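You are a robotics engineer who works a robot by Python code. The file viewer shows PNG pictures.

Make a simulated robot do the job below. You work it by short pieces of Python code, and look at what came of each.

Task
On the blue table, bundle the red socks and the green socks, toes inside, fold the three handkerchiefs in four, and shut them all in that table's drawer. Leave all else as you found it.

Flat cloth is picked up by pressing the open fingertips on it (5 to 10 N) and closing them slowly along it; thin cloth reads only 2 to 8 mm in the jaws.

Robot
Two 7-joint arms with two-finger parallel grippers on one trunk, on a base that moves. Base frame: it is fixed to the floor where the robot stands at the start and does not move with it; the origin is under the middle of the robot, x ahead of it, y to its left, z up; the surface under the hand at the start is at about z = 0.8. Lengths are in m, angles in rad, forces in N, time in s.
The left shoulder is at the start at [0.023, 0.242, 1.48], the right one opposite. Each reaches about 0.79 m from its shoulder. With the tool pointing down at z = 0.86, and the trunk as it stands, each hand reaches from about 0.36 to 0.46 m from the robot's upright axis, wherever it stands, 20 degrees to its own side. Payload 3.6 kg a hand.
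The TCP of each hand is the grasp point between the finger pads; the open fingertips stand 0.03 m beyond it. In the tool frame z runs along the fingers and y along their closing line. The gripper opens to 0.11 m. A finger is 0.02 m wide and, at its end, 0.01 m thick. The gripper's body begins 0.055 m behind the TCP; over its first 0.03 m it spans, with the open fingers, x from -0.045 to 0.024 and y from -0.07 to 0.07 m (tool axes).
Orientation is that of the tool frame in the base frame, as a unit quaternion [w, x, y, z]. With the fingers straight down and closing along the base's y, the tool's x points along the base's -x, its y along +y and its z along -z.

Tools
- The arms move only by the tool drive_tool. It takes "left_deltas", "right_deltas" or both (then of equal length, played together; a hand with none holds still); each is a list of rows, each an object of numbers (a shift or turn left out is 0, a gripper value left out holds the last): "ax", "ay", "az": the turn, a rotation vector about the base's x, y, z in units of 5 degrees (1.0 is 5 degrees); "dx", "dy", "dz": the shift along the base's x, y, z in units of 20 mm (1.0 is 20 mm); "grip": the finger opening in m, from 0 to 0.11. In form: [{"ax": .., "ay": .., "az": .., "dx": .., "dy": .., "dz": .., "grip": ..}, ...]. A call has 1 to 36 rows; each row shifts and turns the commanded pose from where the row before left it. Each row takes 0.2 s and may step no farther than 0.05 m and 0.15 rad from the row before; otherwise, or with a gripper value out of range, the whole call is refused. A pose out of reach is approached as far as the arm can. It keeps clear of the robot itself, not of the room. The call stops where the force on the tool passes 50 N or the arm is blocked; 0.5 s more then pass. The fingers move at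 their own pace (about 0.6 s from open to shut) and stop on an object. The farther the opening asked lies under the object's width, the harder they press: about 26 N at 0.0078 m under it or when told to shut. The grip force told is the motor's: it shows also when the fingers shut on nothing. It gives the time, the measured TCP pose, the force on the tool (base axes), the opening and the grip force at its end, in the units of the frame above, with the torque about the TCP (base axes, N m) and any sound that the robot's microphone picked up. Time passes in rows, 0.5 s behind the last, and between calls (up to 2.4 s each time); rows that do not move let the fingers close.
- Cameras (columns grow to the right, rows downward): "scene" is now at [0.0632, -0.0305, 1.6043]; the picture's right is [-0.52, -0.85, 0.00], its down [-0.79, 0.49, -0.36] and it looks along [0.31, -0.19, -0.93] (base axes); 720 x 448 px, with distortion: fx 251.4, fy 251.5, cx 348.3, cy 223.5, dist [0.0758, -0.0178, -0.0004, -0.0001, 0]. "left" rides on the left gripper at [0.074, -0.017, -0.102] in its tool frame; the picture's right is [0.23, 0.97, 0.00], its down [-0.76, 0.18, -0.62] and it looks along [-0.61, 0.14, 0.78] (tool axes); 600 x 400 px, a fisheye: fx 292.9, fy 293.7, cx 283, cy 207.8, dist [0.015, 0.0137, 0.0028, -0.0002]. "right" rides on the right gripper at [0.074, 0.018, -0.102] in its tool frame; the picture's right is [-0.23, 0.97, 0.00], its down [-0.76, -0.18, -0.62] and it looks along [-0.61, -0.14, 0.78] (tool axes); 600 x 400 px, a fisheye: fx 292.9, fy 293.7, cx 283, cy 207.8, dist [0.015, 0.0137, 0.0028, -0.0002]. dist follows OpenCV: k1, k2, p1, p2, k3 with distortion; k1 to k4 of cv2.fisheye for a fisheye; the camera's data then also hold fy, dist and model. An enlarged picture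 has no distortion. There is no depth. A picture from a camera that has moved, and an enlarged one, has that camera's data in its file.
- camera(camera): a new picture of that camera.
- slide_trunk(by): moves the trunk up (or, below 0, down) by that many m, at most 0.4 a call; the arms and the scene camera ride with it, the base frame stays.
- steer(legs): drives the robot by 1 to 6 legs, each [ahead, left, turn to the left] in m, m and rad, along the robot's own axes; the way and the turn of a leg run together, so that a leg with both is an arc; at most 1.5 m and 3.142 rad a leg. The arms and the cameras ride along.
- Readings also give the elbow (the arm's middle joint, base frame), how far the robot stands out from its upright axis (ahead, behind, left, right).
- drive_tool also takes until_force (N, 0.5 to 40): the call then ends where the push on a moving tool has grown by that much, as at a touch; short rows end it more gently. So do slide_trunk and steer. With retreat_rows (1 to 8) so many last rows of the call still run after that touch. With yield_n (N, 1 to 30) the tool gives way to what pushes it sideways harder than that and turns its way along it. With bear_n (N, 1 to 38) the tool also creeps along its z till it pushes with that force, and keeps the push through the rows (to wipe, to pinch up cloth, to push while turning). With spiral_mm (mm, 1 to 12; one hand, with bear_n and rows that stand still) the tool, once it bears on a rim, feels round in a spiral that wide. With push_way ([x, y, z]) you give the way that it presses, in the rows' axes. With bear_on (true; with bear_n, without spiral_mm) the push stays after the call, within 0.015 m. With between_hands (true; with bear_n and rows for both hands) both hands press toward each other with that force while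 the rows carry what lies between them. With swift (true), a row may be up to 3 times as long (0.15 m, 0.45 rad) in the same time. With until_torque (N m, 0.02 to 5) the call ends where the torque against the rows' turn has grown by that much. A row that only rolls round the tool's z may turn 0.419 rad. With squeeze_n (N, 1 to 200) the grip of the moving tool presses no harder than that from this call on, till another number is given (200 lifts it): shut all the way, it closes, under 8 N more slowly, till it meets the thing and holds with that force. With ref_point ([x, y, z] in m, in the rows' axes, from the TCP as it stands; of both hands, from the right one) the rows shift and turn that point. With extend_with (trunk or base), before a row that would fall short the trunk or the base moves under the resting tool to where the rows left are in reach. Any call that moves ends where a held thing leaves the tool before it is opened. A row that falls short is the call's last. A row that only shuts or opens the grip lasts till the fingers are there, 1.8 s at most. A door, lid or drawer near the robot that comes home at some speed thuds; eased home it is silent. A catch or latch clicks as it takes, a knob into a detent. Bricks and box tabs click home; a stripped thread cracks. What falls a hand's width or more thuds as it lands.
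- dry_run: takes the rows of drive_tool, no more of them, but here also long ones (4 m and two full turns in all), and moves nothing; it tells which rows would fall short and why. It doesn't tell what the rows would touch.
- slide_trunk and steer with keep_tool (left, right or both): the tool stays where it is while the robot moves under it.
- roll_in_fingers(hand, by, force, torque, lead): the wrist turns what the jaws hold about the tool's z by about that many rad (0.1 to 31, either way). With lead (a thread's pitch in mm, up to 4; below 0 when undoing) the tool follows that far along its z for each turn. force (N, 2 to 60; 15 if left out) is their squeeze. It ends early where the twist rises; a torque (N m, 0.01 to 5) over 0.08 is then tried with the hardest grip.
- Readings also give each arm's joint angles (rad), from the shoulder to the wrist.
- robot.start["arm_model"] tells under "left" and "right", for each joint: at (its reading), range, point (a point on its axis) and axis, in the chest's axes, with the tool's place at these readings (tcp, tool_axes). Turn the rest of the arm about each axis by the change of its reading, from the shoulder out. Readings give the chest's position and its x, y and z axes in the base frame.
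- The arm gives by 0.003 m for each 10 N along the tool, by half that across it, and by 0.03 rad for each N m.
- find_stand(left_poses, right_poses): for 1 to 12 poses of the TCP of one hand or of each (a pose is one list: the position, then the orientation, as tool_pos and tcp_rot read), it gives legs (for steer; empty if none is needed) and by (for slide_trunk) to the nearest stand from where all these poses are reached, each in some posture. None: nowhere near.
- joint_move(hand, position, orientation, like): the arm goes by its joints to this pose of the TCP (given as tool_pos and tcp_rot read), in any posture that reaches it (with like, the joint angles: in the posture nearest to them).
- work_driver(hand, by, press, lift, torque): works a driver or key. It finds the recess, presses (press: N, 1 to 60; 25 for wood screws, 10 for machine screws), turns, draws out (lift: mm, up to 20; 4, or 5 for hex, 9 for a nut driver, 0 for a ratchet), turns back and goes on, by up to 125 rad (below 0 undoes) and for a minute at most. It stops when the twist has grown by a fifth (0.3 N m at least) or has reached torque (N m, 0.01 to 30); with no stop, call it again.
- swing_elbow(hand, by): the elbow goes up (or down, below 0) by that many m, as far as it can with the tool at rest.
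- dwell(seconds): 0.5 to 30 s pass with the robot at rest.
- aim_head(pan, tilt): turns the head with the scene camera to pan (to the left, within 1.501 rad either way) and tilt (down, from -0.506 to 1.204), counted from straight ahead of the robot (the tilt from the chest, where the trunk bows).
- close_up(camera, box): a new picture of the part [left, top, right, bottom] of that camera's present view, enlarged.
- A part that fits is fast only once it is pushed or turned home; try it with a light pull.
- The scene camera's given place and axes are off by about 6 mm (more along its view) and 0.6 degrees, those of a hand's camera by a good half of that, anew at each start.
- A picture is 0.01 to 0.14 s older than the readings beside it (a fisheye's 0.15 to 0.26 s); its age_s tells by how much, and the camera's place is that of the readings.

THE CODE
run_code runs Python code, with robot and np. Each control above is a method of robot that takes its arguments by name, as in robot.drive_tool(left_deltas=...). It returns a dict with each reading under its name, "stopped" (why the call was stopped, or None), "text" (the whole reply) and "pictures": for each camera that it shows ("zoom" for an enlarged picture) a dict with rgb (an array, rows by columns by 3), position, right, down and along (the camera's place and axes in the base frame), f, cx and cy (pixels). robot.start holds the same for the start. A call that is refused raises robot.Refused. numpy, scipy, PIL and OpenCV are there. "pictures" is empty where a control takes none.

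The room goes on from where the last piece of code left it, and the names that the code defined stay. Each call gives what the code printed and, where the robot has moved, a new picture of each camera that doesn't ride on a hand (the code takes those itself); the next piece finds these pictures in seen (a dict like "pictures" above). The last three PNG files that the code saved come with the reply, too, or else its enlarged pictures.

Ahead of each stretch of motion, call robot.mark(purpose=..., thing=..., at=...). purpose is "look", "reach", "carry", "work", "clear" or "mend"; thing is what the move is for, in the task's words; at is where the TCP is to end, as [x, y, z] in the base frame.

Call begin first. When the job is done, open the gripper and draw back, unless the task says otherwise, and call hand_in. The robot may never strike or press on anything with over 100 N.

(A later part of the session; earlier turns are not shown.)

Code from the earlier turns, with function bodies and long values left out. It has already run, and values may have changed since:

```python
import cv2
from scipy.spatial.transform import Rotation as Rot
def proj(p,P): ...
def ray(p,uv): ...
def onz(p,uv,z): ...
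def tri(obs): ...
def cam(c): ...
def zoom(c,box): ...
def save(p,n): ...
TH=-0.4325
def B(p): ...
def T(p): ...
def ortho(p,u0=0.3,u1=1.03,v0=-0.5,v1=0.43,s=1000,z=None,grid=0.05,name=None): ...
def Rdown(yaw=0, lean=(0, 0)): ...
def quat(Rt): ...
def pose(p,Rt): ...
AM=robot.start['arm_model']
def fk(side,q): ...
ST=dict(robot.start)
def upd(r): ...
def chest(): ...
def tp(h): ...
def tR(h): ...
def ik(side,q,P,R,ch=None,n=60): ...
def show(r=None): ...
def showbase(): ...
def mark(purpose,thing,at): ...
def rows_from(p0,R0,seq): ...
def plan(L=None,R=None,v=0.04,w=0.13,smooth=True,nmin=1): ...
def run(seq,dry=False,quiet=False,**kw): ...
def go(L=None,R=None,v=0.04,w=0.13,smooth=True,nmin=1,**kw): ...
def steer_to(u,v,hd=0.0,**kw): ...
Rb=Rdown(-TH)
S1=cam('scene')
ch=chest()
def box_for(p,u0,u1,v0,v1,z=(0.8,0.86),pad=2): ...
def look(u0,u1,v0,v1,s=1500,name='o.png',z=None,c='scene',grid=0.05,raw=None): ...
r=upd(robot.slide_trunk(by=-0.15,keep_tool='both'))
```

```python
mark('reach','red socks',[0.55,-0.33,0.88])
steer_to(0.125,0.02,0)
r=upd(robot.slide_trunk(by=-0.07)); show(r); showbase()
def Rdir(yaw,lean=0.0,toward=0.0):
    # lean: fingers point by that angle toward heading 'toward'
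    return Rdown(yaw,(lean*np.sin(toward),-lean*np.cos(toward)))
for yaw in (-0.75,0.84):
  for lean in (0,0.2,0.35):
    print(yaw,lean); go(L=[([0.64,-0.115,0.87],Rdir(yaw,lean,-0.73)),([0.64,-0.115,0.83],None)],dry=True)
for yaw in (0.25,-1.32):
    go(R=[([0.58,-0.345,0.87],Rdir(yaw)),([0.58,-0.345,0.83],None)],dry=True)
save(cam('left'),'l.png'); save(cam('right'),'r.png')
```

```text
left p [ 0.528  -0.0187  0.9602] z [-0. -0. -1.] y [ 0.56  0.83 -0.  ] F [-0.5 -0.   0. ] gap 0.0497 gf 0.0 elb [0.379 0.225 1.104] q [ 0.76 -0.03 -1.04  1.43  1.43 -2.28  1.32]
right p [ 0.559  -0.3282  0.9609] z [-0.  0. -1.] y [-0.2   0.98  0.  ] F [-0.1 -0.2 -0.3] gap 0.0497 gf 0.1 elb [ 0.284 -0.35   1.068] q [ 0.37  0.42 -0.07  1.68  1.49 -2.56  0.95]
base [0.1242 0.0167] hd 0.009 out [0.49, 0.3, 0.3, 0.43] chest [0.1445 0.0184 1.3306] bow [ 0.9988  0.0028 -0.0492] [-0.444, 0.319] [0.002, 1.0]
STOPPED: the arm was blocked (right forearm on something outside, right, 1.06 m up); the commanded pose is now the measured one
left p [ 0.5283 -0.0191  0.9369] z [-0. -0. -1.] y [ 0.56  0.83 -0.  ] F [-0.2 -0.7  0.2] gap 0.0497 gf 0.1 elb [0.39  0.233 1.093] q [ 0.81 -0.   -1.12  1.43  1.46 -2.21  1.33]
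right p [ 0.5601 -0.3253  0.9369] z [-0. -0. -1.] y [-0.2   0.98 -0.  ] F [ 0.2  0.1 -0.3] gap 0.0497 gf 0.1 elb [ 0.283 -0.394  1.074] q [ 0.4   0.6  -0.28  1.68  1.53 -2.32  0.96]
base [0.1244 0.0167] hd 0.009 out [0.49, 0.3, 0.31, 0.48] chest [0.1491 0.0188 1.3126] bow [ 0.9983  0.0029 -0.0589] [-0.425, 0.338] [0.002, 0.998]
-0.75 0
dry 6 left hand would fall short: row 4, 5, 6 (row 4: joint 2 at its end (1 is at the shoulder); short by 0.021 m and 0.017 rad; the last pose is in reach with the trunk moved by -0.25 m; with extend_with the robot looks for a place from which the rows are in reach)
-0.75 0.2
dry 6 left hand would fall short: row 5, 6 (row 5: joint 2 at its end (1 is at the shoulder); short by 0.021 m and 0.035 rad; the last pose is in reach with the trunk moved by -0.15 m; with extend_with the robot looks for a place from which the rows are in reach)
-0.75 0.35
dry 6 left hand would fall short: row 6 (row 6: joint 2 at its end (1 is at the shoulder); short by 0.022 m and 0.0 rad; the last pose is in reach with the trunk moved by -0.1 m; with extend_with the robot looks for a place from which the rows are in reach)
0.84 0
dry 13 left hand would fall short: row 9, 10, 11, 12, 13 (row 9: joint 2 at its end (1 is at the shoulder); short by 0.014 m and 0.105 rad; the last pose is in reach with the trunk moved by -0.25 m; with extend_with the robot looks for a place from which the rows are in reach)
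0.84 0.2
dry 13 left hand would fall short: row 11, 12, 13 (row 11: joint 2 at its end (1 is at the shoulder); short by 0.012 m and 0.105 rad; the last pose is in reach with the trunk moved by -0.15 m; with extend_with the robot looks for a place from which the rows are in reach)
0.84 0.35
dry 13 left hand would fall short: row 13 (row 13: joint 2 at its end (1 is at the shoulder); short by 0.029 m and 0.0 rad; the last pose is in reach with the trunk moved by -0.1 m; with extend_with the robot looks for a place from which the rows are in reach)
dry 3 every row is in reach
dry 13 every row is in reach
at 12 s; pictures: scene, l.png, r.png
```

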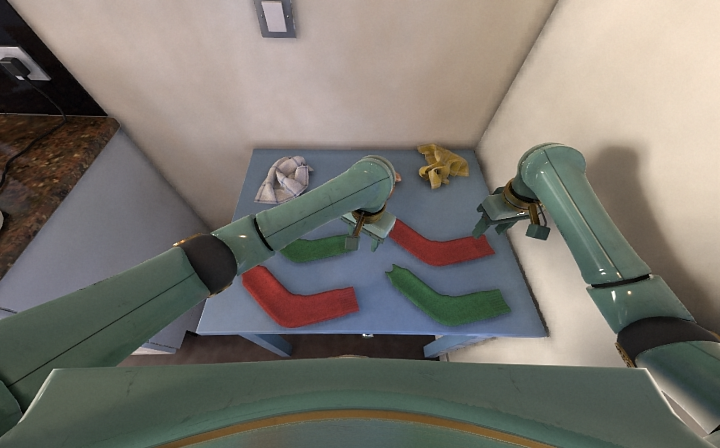

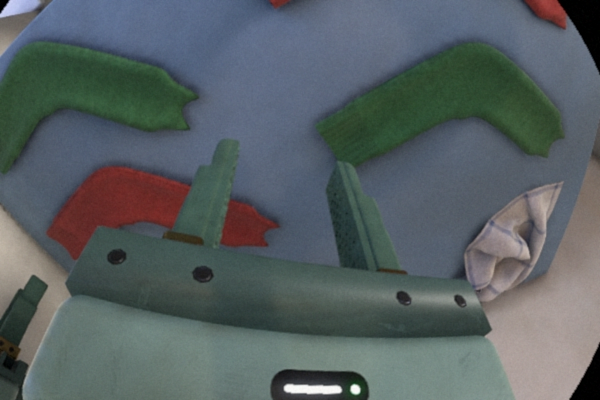

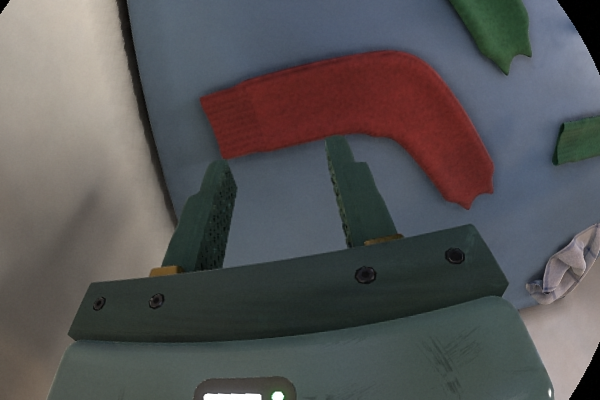

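```python
def chest_at(u,v,hd,zc):
    d=1.4795-zc; bow=np.interp(d,[0,0.149,0.167,0.6],[0.008,0.0495,0.059,0.28]); off=np.interp(d,[0,0.149,0.167,0.6],[0.005,0.021,0.025,0.11])
    C=Rot.from_rotvec([0,0,hd]).as_matrix()@Rot.from_rotvec([0,bow,0]).as_matrix()
    return np.array([u+off*np.cos(hd),v+off*np.sin(hd),zc]),C
def circle(h,P,R,ch=None):
    c,C=ch or chest(); S=c+C@np.array(AM[h]['point'][1]); Wp=np.asarray(P)-0.19*R[:,2]
    d=np.linalg.norm(Wp-S); a,b=0.3134,0.2895; n=(Wp-S)/d; x=(d*d+a*a-b*b)/(2*d); r=np.sqrt(max(0,a*a-x*x))
    return d,(S+n*x)[1]-r*np.sqrt(1-n[1]**2)
def feas(h,P,R,ch=None):
    q,e,pts=ik(h,ST[h+'_joint angles'],P,R,ch,250); d,vm=circle(h,P,R,ch)
    return '%s d=%.3f worst=%.3f err=%.3f elb=%s q=%s'%(h[0],d,vm,e,pts[3].round(2),q.round(2))
for st in [(0.10,0.09,-0.3,1.31),(0.10,0.09,-0.3,1.25),(0.11,0.08,-0.2,1.25),(0.09,0.1,-0.4,1.22)]:
    ch=chest_at(*st); print(st)
    print(' ',feas('left',[0.635,-0.12,0.83],Rdir(-0.75,0.0,-0.73),ch))
    print(' ',feas('left',[0.635,-0.12,0.83],Rdir(-0.75,0.2,-0.73),ch))
    print(' ',feas('right',[0.578,-0.34,0.83],Rdir(0.25),ch))
    print(' ',feas('right',[0.56,-0.325,0.94],Rdir(0.25),ch))
    print(' ',feas('right',[0.5,-0.15,0.92],Rdir(0.25),ch))
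    print(' ',feas('right',[0.42,0.04,0.84],Rdir(0.25),ch))
    print(' ',feas('left',[0.48,0.26,0.84],Rdir(-0.75),ch))
ZS=look(0.33,0.72,-0.42,0.35,1300,'a.png',z=0.805)
```

```text
(0.1, 0.09, -0.3, 1.31)
  l d=0.666 worst=0.087 err=0.085 elb=[0.44 0.16 1.14] q=[ 1.08 -0.33 -1.18  0.24  1.16 -1.28  0.5 ]
  l d=0.634 worst=0.099 err=0.040 elb=[0.42 0.13 1.15] q=[ 1.05 -0.4  -1.49  0.03  1.64 -0.93  0.  ]
  r d=0.612 worst=-0.251 err=0.012 elb=[ 0.34 -0.24  1.18] q=[ 0.98  0.13 -0.46  0.36  0.87 -1.47 -0.08]
  r d=0.548 worst=-0.363 err=0.000 elb=[ 0.27 -0.29  1.11] q=[ 0.85  0.28 -0.47  1.06  1.26 -2.12  0.42]
  r d=0.472 worst=-0.339 err=0.000 elb=[ 0.23 -0.24  1.05] q=[ 0.59  0.17 -0.65  1.54  1.34 -2.36  1.  ]
  r d=0.487 worst=-0.214 err=0.000 elb=[ 0.19 -0.14  1.02] q=[ 0.38 -0.08 -0.98  1.46  0.94 -2.1   1.17]
  l d=0.388 worst=0.053 err=0.000 elb=[0.35 0.51 1.11] q=[ 0.3   0.89 -0.89  1.94  1.23 -1.65  0.89]
(0.1, 0.09, -0.3, 1.25)
  l d=0.632 worst=0.085 err=0.068 elb=[0.44 0.11 1.14] q=[ 1.31 -0.4  -0.92  0.03  1.08 -1.26  0.34]
  l d=0.599 worst=0.071 err=0.000 elb=[0.43 0.12 1.1 ] q=[ 1.09 -0.29 -1.03  0.43  1.05 -1.35  0.61]
  r d=0.575 worst=-0.339 err=0.000 elb=[ 0.3  -0.29  1.06] q=[ 0.91  0.24 -0.5   0.81  1.1  -1.84  0.2 ]
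  r d=0.519 worst=-0.391 err=0.000 elb=[ 0.28 -0.31  1.06] q=[ 0.89  0.33 -0.45  1.26  1.52 -2.44  0.7 ]
  r d=0.440 worst=-0.359 err=0.000 elb=[ 0.26 -0.28  1.02] q=[ 0.73  0.26 -0.74  1.7   1.74 -2.62  1.37]
  r d=0.448 worst=-0.233 err=0.000 elb=[ 0.21 -0.15  0.96] q=[ 0.44 -0.07 -1.    1.66  1.22 -2.44  1.46]
  l d=0.338 worst=0.033 err=0.000 elb=[0.36 0.52 1.07] q=[ 0.32  0.98 -0.81  2.15  1.39 -1.83  1.04]
(0.11, 0.08, -0.2, 1.25)
  l d=0.641 worst=0.085 err=0.094 elb=[0.45 0.13 1.14] q=[ 1.28 -0.4  -0.99  0.03  1.1  -1.28  0.35]
  l d=0.607 worst=0.098 err=0.041 elb=[0.43 0.11 1.12] q=[ 1.16 -0.4  -1.24  0.2   1.23 -1.22  0.49]
  r d=0.542 worst=-0.383 err=0.000 elb=[ 0.29 -0.31  1.03] q=[ 0.73  0.38 -0.39  1.1   1.19 -1.99  0.36]
  r d=0.484 worst=-0.421 err=0.000 elb=[ 0.28 -0.34  1.05] q=[ 0.77  0.49 -0.41  1.47  1.68 -2.52  0.88]
  r d=0.407 worst=-0.380 err=0.000 elb=[ 0.28 -0.31  1.01] q=[ 0.68  0.4  -0.74  1.86  1.81 -2.62  1.51]
  r d=0.427 worst=-0.241 err=0.000 elb=[ 0.23 -0.16  0.96] q=[ 0.39 -0.   -0.97  1.76  1.25 -2.5   1.58]
  l d=0.347 worst=0.037 err=0.000 elb=[0.34 0.51 1.05] q=[ 0.39  0.88 -0.85  2.11  1.41 -1.92  1.  ]
(0.09, 0.1, -0.4, 1.22)
  l d=0.607 worst=0.081 err=0.005 elb=[0.45 0.09 1.11] q=[ 1.27 -0.35 -0.8   0.12  1.07 -1.52  0.55]
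  l d=0.573 worst=0.025 err=0.000 elb=[0.46 0.15 1.05] q=[ 1.05 -0.07 -0.98  0.82  1.11 -1.61  0.85]
  r d=0.593 worst=-0.299 err=0.000 elb=[ 0.3  -0.27  1.07] q=[ 1.11  0.1  -0.57  0.56  1.08 -1.78  0.11]
  r d=0.544 worst=-0.363 err=0.000 elb=[ 0.28 -0.3   1.06] q=[ 1.06  0.2  -0.5   1.09  1.48 -2.44  0.64]
  r d=0.459 worst=-0.344 err=0.000 elb=[ 0.25 -0.27  1.01] q=[ 0.88  0.17 -0.81  1.6   1.83 -2.67  1.39]
  r d=0.452 worst=-0.228 err=0.000 elb=[ 0.21 -0.14  0.95] q=[ 0.55 -0.13 -1.05  1.64  1.37 -2.56  1.53]
  l d=0.306 worst=0.019 err=0.000 elb=[0.39 0.53 1.07] q=[ 0.26  1.12 -0.72  2.27  1.45 -1.8   1.14]
at 12 s; pictures: a.png
```

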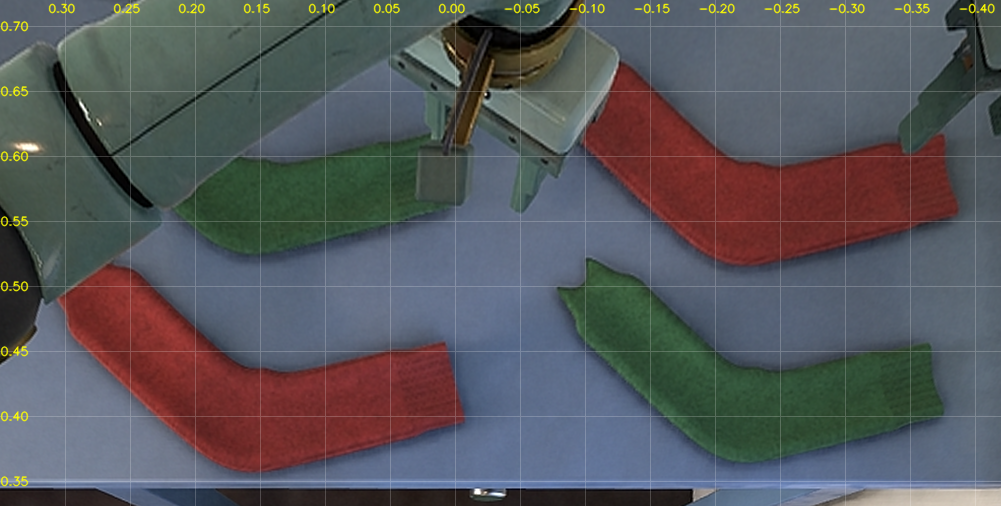

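```python
mark('mend','red socks',tp('right'))
r=steer_to(0.10,0.095,-0.33,keep_tool='both')
for yaw in (-0.75,):
  for lean in (0,0.2,0.35):
    print(yaw,lean); go(L=[([0.64,-0.115,0.87],Rdir(yaw,lean,-0.73)),([0.64,-0.115,0.83],None)],dry=True)
go(R=[([0.58,-0.345,0.87],Rdir(0.25)),([0.58,-0.345,0.83],None)],dry=True)
```

```text
left p [ 0.5283 -0.0192  0.9371] z [-0.  0. -1.] y [ 0.56  0.83 -0.  ] F [-0.  -0.1  0.2] gap 0.0497 gf 0.0 elb [0.442 0.256 1.096] q [ 0.82  0.14 -1.03  1.46  1.49 -2.19  1.51]
right p [ 0.5606 -0.3252  0.9364] z [-0.01  0.   -1.  ] y [-0.2   0.98  0.  ] F [0.3 0.  0.1] gap 0.0497 gf 0.0 elb [ 0.274 -0.284  1.127] q [ 0.9   0.24 -0.51  0.94  1.22 -2.05  0.39]
base [0.1047 0.0979] hd -0.336 out [0.63, 0.3, 0.33, 0.37] chest [0.1249 0.0902 1.3127] bow [ 0.9426 -0.3288 -0.059 ] [-0.426, 0.337] [0.002, 0.998]
-0.75 0
dry 6 left hand would fall short: row 4, 5, 6 (row 4: the arm is stretched; short by 0.012 m and 0.017 rad; the last pose is in reach with the trunk moved by -0.2 m; with extend_with the robot looks for a place from which the rows are in reach)
-0.75 0.2
dry 6 left hand would fall short: row 5, 6 (row 5: the arm is stretched; short by 0.01 m and 0.017 rad; the last pose is in reach with the trunk moved by -0.15 m; with extend_with the robot looks for a place from which the rows are in reach)
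-0.75 0.35
dry 6 left hand would fall short: row 6 (row 6: the arm is stretched; short by 0.012 m and 0.0 rad; the last pose is in reach with the trunk moved by -0.1 m; with extend_with the robot looks for a place from which the rows are in reach)
dry 3 right hand would fall short: row 2, 3 (row 2: the arm is stretched; short by 0.004 m and 0.0 rad; the last pose is in reach with the trunk moved by -0.15 m; with extend_with the robot looks for a place from which the rows are in reach)
at 16 s; pictures: scene
```

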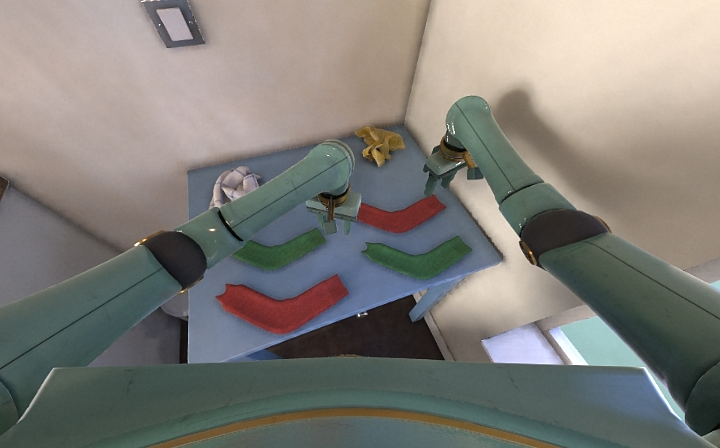

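```python
def tcp_for(tip,R): return np.asarray(tip,float)-0.03*R[:,2]
def tip(h): return tp(h)+0.03*tR(h)[:,2]
RL=Rdir(-0.74,0.25,-0.74); RR=Rdir(0.2,0.1,0.2)
gl=np.array([0.629,-0.125,0.81]); gr=np.array([0.576,-0.334,0.81])
mark('reach','red socks',tcp_for(gl,RL))
s=plan(L=[(tcp_for(gl+[-0.015,0.015,0.125],RL),RL,0.042)],R=[(tcp_for(gr+[-0.005,0.005,0.125],RR),RR,0.042)])
r=run(s,dry=True)
if 'every row' in r['text']:
    run(s); r=upd(robot.slide_trunk(by=-0.085)); show(r); showbase()
    go(L=[(tcp_for(gl+[0,0,-0.01],RL),RL)],R=[(tcp_for(gr+[0,0,-0.01],RR),RR)],dry=True)
L1=cam('left');R1=cam('right'); save(L1,'l.png'); save(R1,'r.png')
```

```text
dry 4 every row is in reach
left p [ 0.6088 -0.1051  0.964 ] z [ 0.18 -0.17 -0.97] y [ 0.67  0.74 -0.  ] F [-0.2 -0.3  0.1] gap 0.0416 gf 0.0 elb [0.453 0.189 1.139] q [ 0.99 -0.04 -1.    1.07  1.16 -1.76  1.01]
right p [ 0.5673 -0.33    0.9647] z [ 0.09  0.02 -1.  ] y [-0.19  0.98 -0.  ] F [ 0.2 -0.1  0.2] gap 0.0416 gf 0.1 elb [ 0.263 -0.295  1.123] q [ 0.87  0.29 -0.47  1.09  1.25 -2.06  0.42]
left p [ 0.6078 -0.1056  0.8804] z [ 0.18 -0.17 -0.97] y [ 0.67  0.74 -0.  ] F [-0.3 -0.6 -0.2] gap 0.0416 gf 0.2 elb [0.431 0.174 1.014] q [ 0.85 -0.14 -0.72  1.2   0.95 -1.95  0.97]
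right p [ 0.5679 -0.33    0.8813] z [ 0.1   0.03 -0.99] y [-0.19  0.98  0.01] F [ 0.3  0.1 -0.6] gap 0.0416 gf 0.0 elb [ 0.265 -0.311  1.027] q [ 0.88  0.34 -0.48  1.22  1.33 -2.12  0.51]
base [0.1047 0.0979] hd -0.336 out [0.62, 0.3, 0.3, 0.4] chest [0.1424 0.0837 1.2277] bow [ 0.9382 -0.3271 -0.1131] [-0.341, 0.422] [0.002, 0.998]
dry 2 every row is in reach
at 19 s; pictures: scene, l.png, r.png
```

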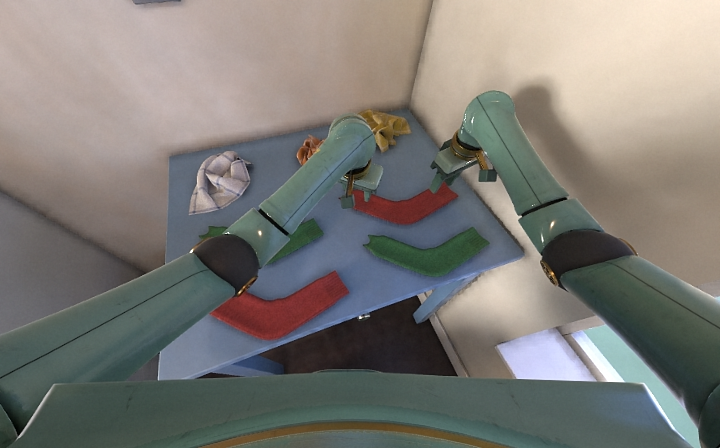

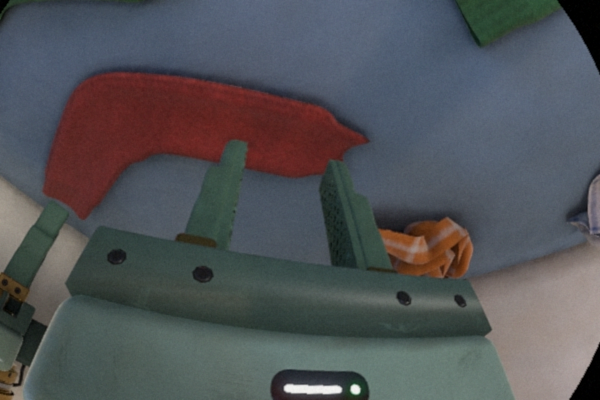

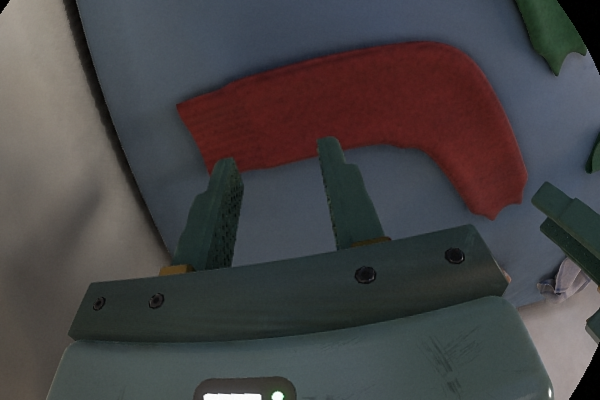

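```python
def draw_fingers(im,u1,v1,s,tipc,R,gap,col=(0,255,255)):
    x=R[:,0].copy();y=R[:,1].copy()
    for sg in(-1,1):
        pts=[tipc+y*sg*(gap/2+a)+x*b for a,b in((0,-.01),(0,.01),(.01,.01),(.01,-.01))]
        cv2.polylines(im,[np.array([[(v1-p[1])*s,(u1-p[0])*s] for p in pts]).round().astype(np.int32)],True,col,1,cv2.LINE_AA)
ims=[]
for p in (L1,R1):
    im=ortho(p,0.48,0.72,-0.42,-0.03,2000,0.805)
    draw_fingers(im,0.72,-0.03,2000,gl,RL,0.042);draw_fingers(im,0.72,-0.03,2000,gr,RR,0.042); ims.append(im)
save(np.vstack(ims),'a.png')
print(T(tri([(L1,[370,143]),(R1,[524,203])])[0]),tri([(L1,[370,143]),(R1,[524,203])])[1])
print(T(tri([(L1,[45,192]),(R1,[177,104])])[0]),tri([(L1,[45,192]),(R1,[177,104])])[1])
for h,p in(('left',L1),('right',R1)):
    R=tR(h); print(h,[proj(p,B(tip(h)+R[:,1]*sg*0.021+R[:,0]*b)).round(0) for sg in(-1,1) for b in(-.01,.01)])
```

```text
[ 0.6591 -0.072   0.8025] [array([-0.5, -1.9]), array([-0.1,  1.3])]
[ 0.555  -0.396   0.8019] [array([-0.9, -1.6]), array([-0. ,  3.4])]
left [array([242., 173.]), array([248., 139.]), array([318., 187.]), array([329., 156.])]
right [array([249., 188.]), array([238., 157.]), array([325., 173.]), array([319., 140.])]
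at 19 s; pictures: a.png
```

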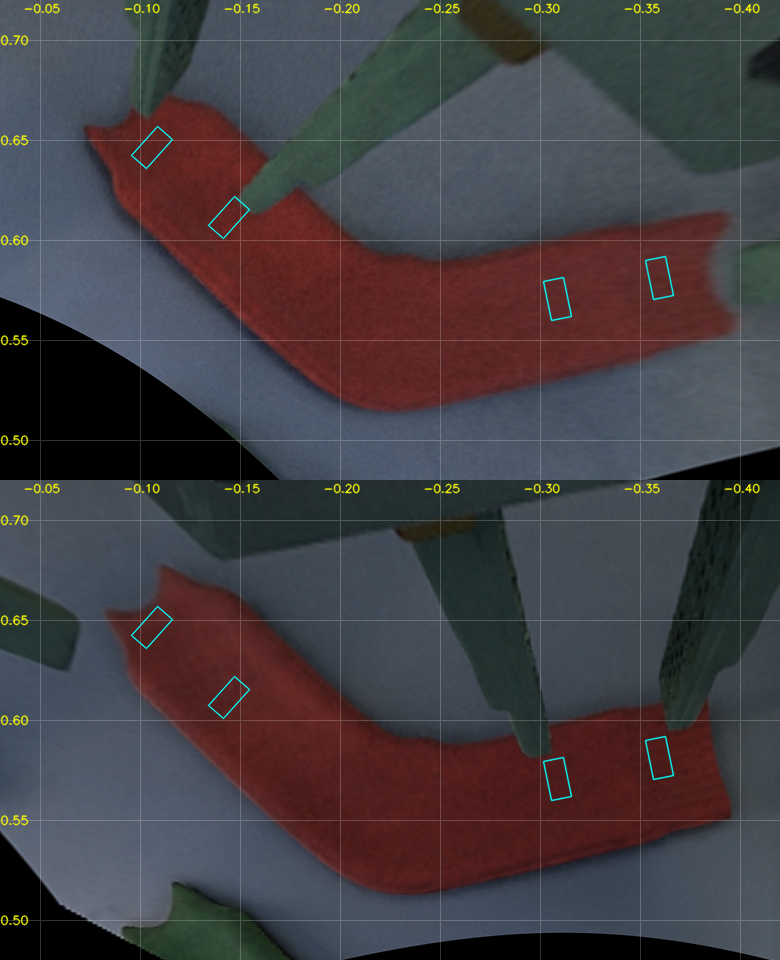

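```python
gl=np.array([0.626,-0.131,0.81]); gr=np.array([0.573,-0.342,0.81])
mark('reach','red socks',tcp_for(gl,RL))
go(L=[(tcp_for(gl-RL[:,2]*0.008,RL),RL)],R=[(tcp_for(gr-RR[:,2]*0.008,RR),RR)],v=0.02)
r=upd(robot.drive_tool(left_deltas=[{}]*6,right_deltas=[{}]*6,bear_n=7)); show(r); print(r['text'][-400:]); print(tip('left'),tip('right'))
save(cam('left'),'l.png'); save(cam('right'),'r.png')
```

```text
left p [ 0.6197 -0.1249  0.8456] z [ 0.18 -0.16 -0.97] y [0.67 0.74 0.  ] F [-0.1 -0.4  0.1] gap 0.0416 gf 0.0 elb [0.434 0.154 1.031] q [ 0.92 -0.19 -0.77  0.94  0.86 -1.71  0.85]
right p [ 0.5692 -0.3435  0.8465] z [ 0.1   0.01 -1.  ] y [-0.2   0.98 -0.01] F [ 0.3 -0.3  0. ] gap 0.0416 gf 0.1 elb [ 0.263 -0.309  1.024] q [ 0.87  0.34 -0.5   1.11  1.23 -1.95  0.36]
left p [ 0.6218 -0.127   0.8311] z [ 0.18 -0.16 -0.97] y [0.67 0.74 0.  ] F [-0.4 -0.1  2.1] gap 0.0416 gf 0.1 elb [0.434 0.148 1.035] q [ 0.93 -0.21 -0.78  0.86  0.84 -1.63  0.81]
right p [ 0.5705 -0.3428  0.8325] z [ 0.1   0.01 -0.99] y [-0.2   0.98 -0.01] F [ 0.2 -0.1  4.8] gap 0.0416 gf 0.0 elb [ 0.264 -0.305  1.023] q [ 0.86  0.32 -0.51  1.06  1.19 -1.88  0.31]
the tool's z of: [3.84, -2.094]
right joints allow a turn about the tool's z of: [3.491, -3.316]
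trunk travel left (down, up): [-0.341, 0.422]
robot x, y, heading: [0.1361, 0.0449, -0.768]
stands out: [0.63, 0.3, 0.3, 0.4]
chest position: [0.1645, 0.016, 1.2278]
chest axes: [[0.7146, -0.6903, -0.1132], [0.6947, 0.7193, 0.0], [0.0814, -0.0786, 0.9936]]
head pan, tilt: [0.002, 0.998]
stops so far: 1
[ 0.6272 -0.1319  0.802 ] [ 0.5735 -0.3424  0.8027]
at 21 s; pictures: scene, l.png, r.png
```

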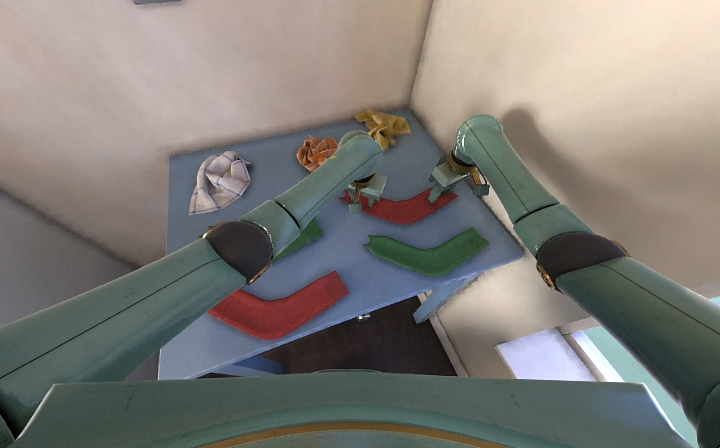

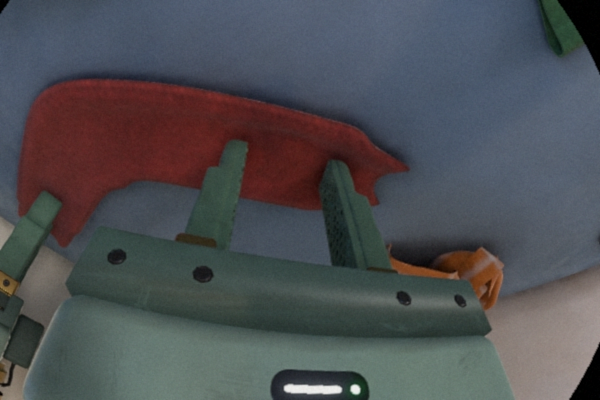

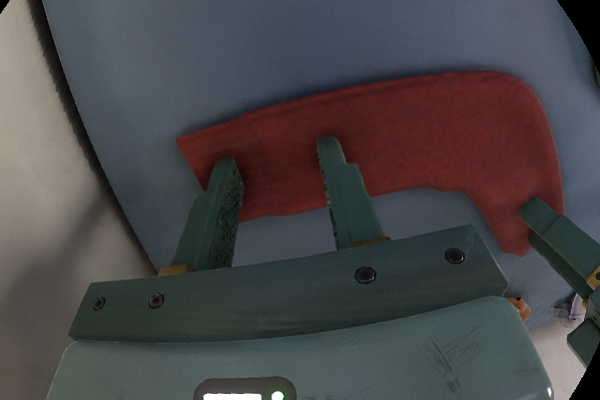

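```python
def row(d=(0,0,0),g=None):
    d=B(d)/0.02; r=dict(dx=float(d[0]),dy=float(d[1]),dz=float(d[2]))
    if g is not None: r['grip']=float(g)
    return r
def pinch_rows(g0,shift=(0,0,0),n=6,pre=3):
    sh=np.asarray(shift,float)
    return [row()]*pre+[row(sh/n,g0*(1-(k+1)/n)) for k in range(n)]+[row()]*2
mark('work','red socks',tp('left'))
r=upd(robot.drive_tool(left_deltas=pinch_rows(0.042,-0.014*RL[:,1]),right_deltas=pinch_rows(0.042,0.014*RR[:,1]),bear_n=7)); show(r); print(tip('left'),tip('right'))
save(cam('left'),'l.png'); save(cam('right'),'r.png')
```

```text
left p [ 0.6134 -0.1378  0.8311] z [ 0.19 -0.17 -0.97] y [0.67 0.74 0.  ] F [1.  1.1 6.2] gap 0.0032 gf 26.0 elb [0.429 0.141 1.037] q [ 0.93 -0.24 -0.8   0.83  0.82 -1.61  0.82]
right p [ 0.5682 -0.3292  0.8324] z [ 0.1   0.01 -0.99] y [-0.21  0.98 -0.01] F [ 0.6 -2.5  9. ] gap 0.0074 gf 3.1 elb [ 0.262 -0.302  1.018] q [ 0.84  0.32 -0.52  1.11  1.19 -1.91  0.36]
[ 0.619  -0.1428  0.8021] [ 0.5712 -0.3288  0.8026]
at 24 s; pictures: scene, l.png, r.png
```

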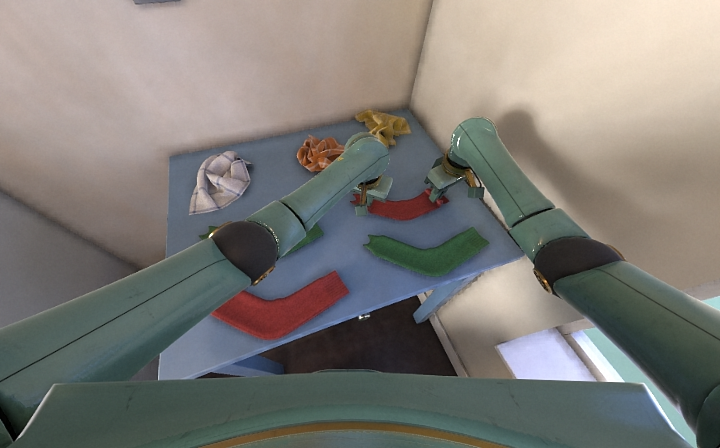

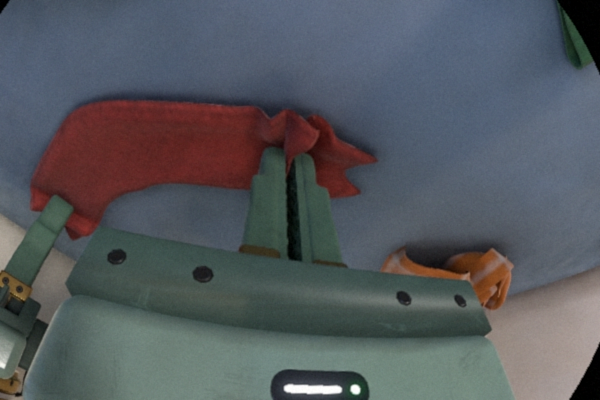

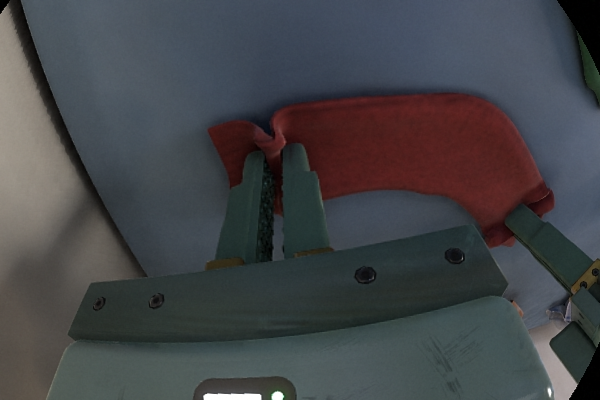

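```python
PL0,PR0=tp('left'),tp('right'); RL0,RR0=tR('left'),tR('right')
D=np.array([-0.158,0.380,0])
up=np.array([0,0,0.085])
mark('carry','red socks',PL0+D)
go(L=[(PL0+up,None,0),(PL0+D+up,),(PL0+D+[0,0,0.01],)],R=[(PR0+up,None,0),(PR0+D+up,),(PR0+D+[0,0,0.01],)],dry=True)
print(feas('right',PR0+up,RR0));print(feas('right',PR0+up+D*0.3,RR0));print(feas('right',PR0+up+D*0.6,RR0));print(feas('left',PL0+up+D,RL0))
go(L=[(PL0+up+D*0.08,None,0)],R=[(PR0+up+D*0.08,None,0)],v=0.025)
save(cam('left'),'l.png'); save(cam('right'),'r.png')
```

```text
dry 16 left hand would fall short: row 14 (row 14: joint 4 at its end (1 is at the shoulder); short by 0.03 m and 0.0 rad; another posture of the arm reaches the last pose; with extend_with the robot looks for a place from which the rows are in reach)
r d=0.516 worst=-0.392 err=0.000 elb=[ 0.27 -0.31  1.04] q=[ 0.91  0.34 -0.46  1.28  1.42 -2.26  0.61]
r d=0.442 worst=-0.389 err=0.000 elb=[ 0.24 -0.29  1.  ] q=[ 0.75  0.3  -0.58  1.69  1.61 -2.53  1.12]
r d=0.395 worst=-0.351 err=0.000 elb=[ 0.25 -0.26  0.98] q=[ 0.72  0.23 -0.83  1.91  1.75 -2.68  1.61]
l d=0.222 worst=0.009 err=0.032 elb=[0.26 0.48 0.97] q=[-0.13  0.59 -0.1   2.51  1.51 -2.42  1.15]
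left p [ 0.6    -0.1072  0.9134] z [ 0.18 -0.17 -0.97] y [ 0.67  0.74 -0.  ] F [-0.2 -0.5  0.1] gap 0.0032 gf 25.9 elb [0.425 0.164 1.015] q [ 0.85 -0.18 -0.65  1.28  0.99 -2.13  1.05]
right p [ 0.5546 -0.2978  0.9135] z [ 0.1   0.01 -1.  ] y [-0.2   0.98 -0.01] F [ 0.2 -0.   0.1] gap 0.0037 gf 23.4 elb [ 0.258 -0.311  1.021] q [ 0.85  0.34 -0.49  1.42  1.48 -2.33  0.76]
at 26 s; pictures: scene, l.png, r.png
```

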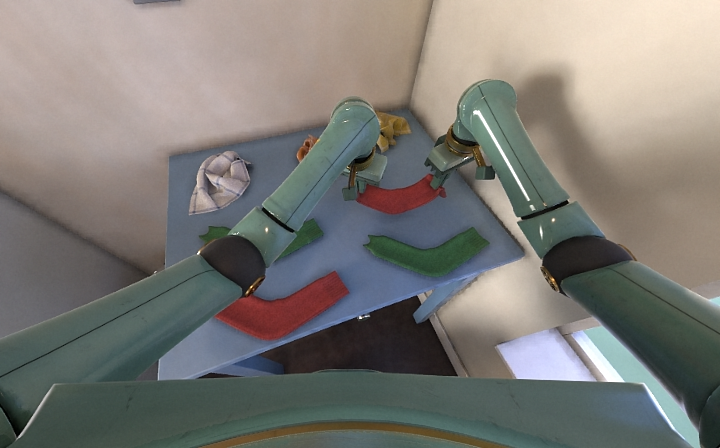

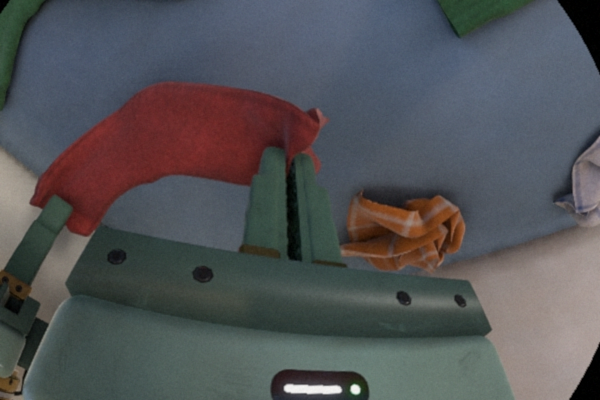

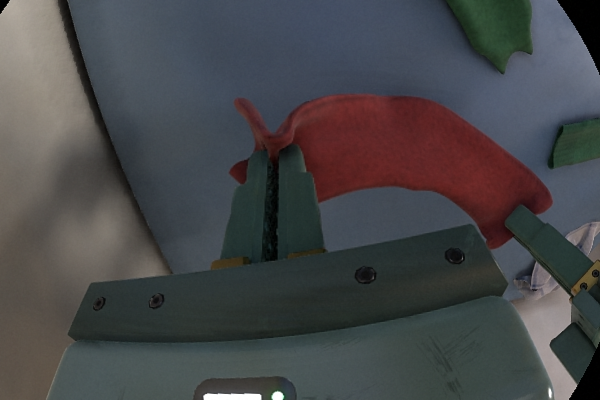

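```python
mark('carry','red socks',PL0+D)
r=steer_to(0.02,0.11,0)
up=np.array([0,0,0.075]); back=np.array([-0.01,0,0])
s=plan(L=[(PL0+D+up+back,RL0)],R=[(PR0+D+up+back,RR0)],v=0.03,w=0.06)
r=run(s,dry=True)
if 'every row' in r['text']: run(s)
L1=cam('left');R1=cam('right'); save(L1,'l.png'); save(R1,'r.png')
ZS=look(0.3,0.62,-0.08,0.38,1600,'a.png',z=0.805)
```

```text
left p [0.556  0.0782 0.9135] z [ 0.23 -0.1  -0.97] y [ 0.4   0.92 -0.  ] F [ 0.3 -0.5  0.1] gap 0.0032 gf 25.8 elb [0.302 0.277 1.015] q [ 0.84 -0.18 -0.65  1.28  0.99 -2.13  1.05]
right p [ 0.5761 -0.1162  0.9138] z [ 0.09  0.05 -1.  ] y [-0.51  0.86 -0.01] F [ 0.2 -0.  -0.2] gap 0.0037 gf 23.8 elb [ 0.3   -0.225  1.021] q [ 0.85  0.34 -0.49  1.42  1.48 -2.33  0.76]
base [0.0188 0.1054] hd -0.004 out [0.6, 0.31, 0.3, 0.4] chest [0.0622 0.1089 1.2273] bow [ 0.9935 -0.0015 -0.1133] [-0.341, 0.422] [0.002, 0.998]
dry 9 every row is in reach
left p [0.4453 0.2426 0.9067] z [ 0.19 -0.17 -0.97] y [ 0.67  0.74 -0.  ] F [-0.2 -0.7  0.4] gap 0.0032 gf 25.9 elb [0.208 0.429 0.95 ] q [ 0.46  0.3  -0.49  2.05  1.47 -2.46  0.93]
right p [0.3998 0.0508 0.9073] z [ 0.1   0.01 -0.99] y [-0.21  0.98 -0.01] F [ 0.2 -0.1  0.3] gap 0.0037 gf 23.6 elb [ 0.298 -0.215  1.015] q [ 0.87  0.35 -1.13  2.    1.71 -2.42  2.03]
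at 31 s; pictures: scene, l.png, r.png, a.png
```

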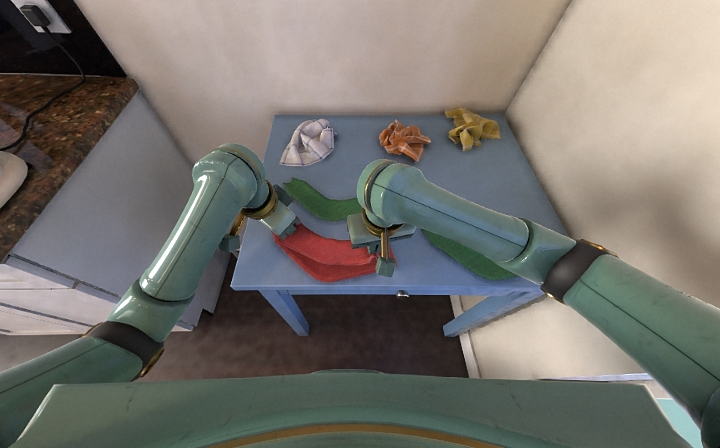

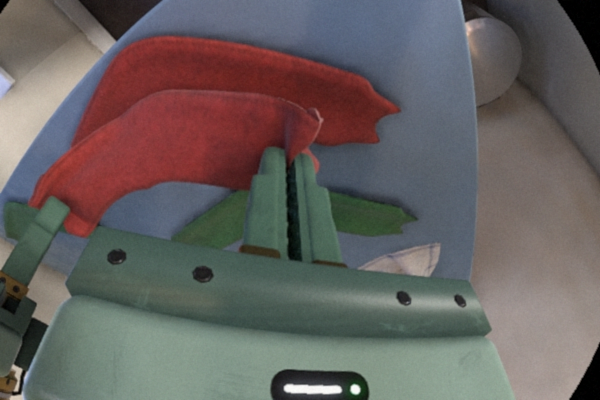

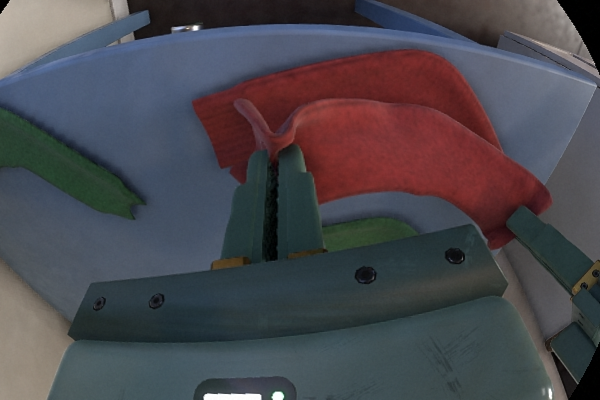

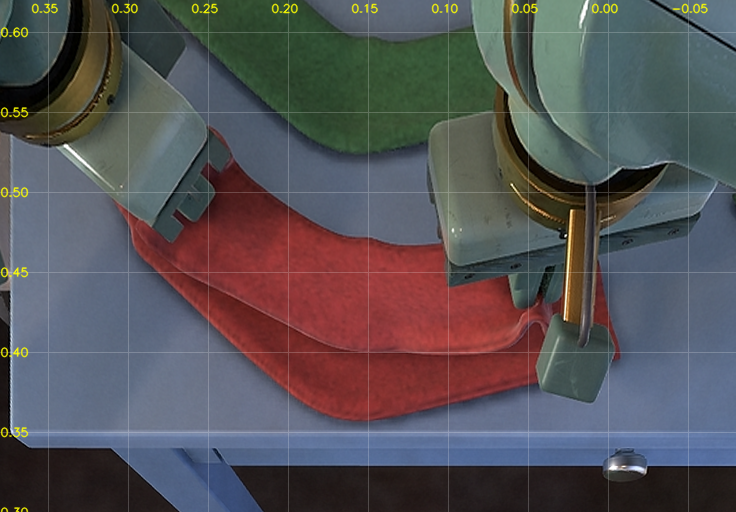

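```python
mark('carry','red socks',PL0+D)
dz=np.array([0,0,0.008])
go(L=[(PL0+D+[-0.006,0.004,0.04],),(PL0+D+dz,)],R=[(PR0+D+[-0.008,0,0.04],),(PR0+D+dz,)],v=[0.02,0.011])
save(cam('left'),'l.png'); save(cam('right'),'r.png')
```

```text
left p [0.456  0.2428 0.8383] z [ 0.19 -0.17 -0.97] y [ 0.68  0.73 -0.  ] F [-0.4 -0.5  0.5] gap 0.0032 gf 26.2 elb [0.186 0.423 0.939] q [ 0.38  0.28 -0.5   1.88  1.15 -2.1   0.59]
right p [0.411  0.0507 0.8407] z [ 0.1   0.01 -1.  ] y [-0.21  0.98 -0.01] F [0.1 0.3 0.6] gap 0.0037 gf 23.4 elb [ 0.262 -0.205  0.98 ] q [ 0.7   0.31 -1.08  1.84  1.38 -2.22  1.72]
at 33 s; pictures: scene, l.png, r.png
```

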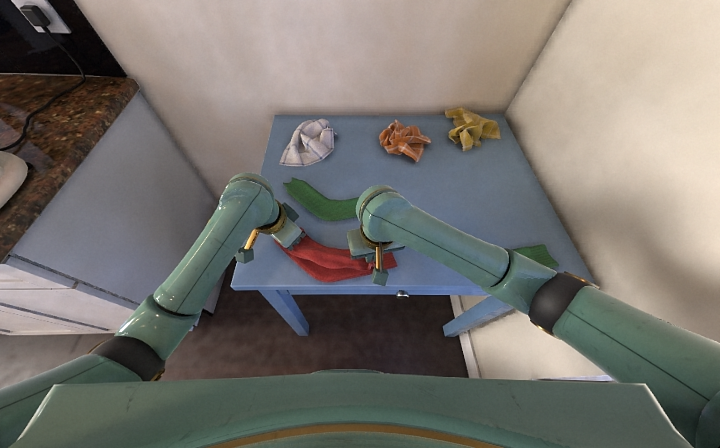

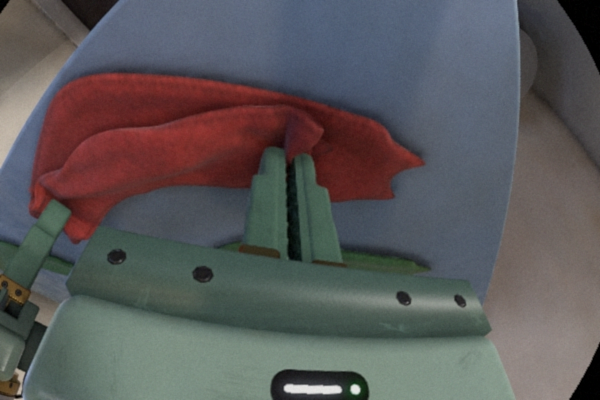

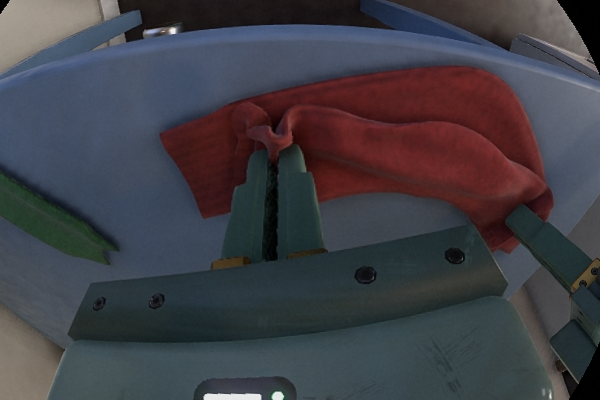

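```python
save(zoom('left',[140,50,440,250]),'l.png'); save(zoom('right',[150,50,570,270]),'r.png')
ZS=look(0.33,0.56,-0.04,0.34,2200,'a.png',z=0.808)
```

```text
at 33 s; pictures: l.png, r.png, a.png
```

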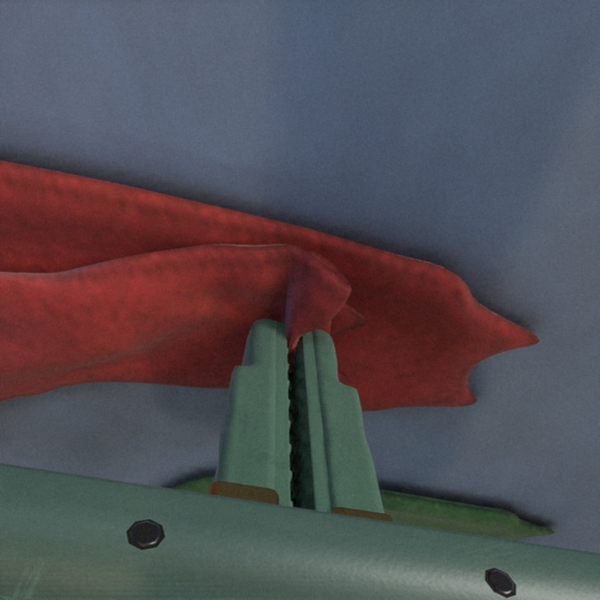

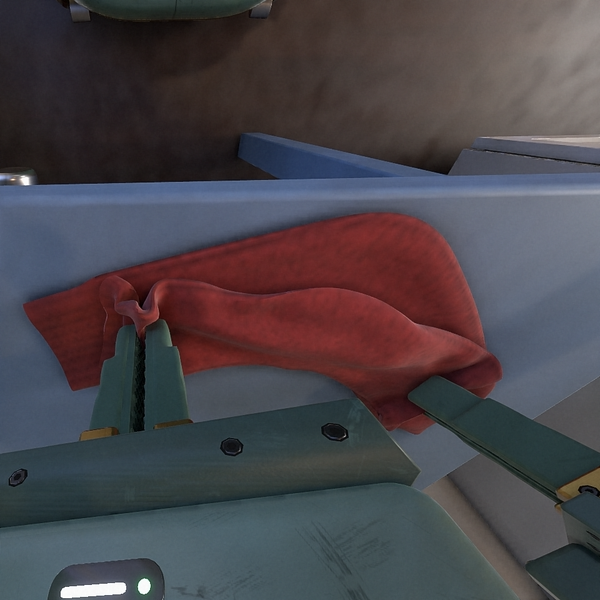

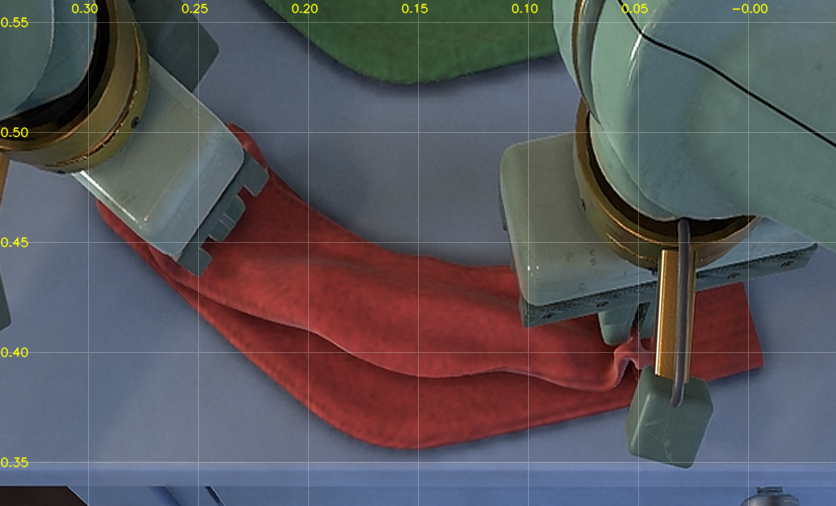

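```python
mark('mend','red socks',PL0+D)
A=PL0+D; Bq=PR0+D
go(L=[(A+[-0.02,-0.015,0.06],),(A+[-0.05,-0.03,0.06],)],R=[(Bq+[-0.02,-0.015,0.06],),(Bq+[-0.05,-0.03,0.06],)],v=0.02)
save(zoom('left',[20,30,440,310]),'l.png'); save(zoom('right',[150,30,570,310]),'r.png')
L1=cam('left');R1=cam('right');S1=cam('scene')
ZS=look(0.3,0.56,-0.04,0.34,2200,'a.png',z=0.808)
```

```text
left p [0.4055 0.2117 0.8914] z [ 0.18 -0.17 -0.97] y [ 0.68  0.73 -0.  ] F [ 0.1 -0.4  0.4] gap 0.0032 gf 26.0 elb [0.179 0.41  0.933] q [ 0.35  0.24 -0.56  2.13  1.37 -2.48  0.99]
right p [0.3597 0.0205 0.892 ] z [ 0.1   0.01 -1.  ] y [-0.21  0.98 -0.01] F [-0.1  0.   0.3] gap 0.0037 gf 23.4 elb [ 0.266 -0.25   1.001] q [ 0.76  0.46 -1.13  2.17  1.67 -2.43  2.07]
at 35 s; pictures: scene, l.png, r.png, a.png
```

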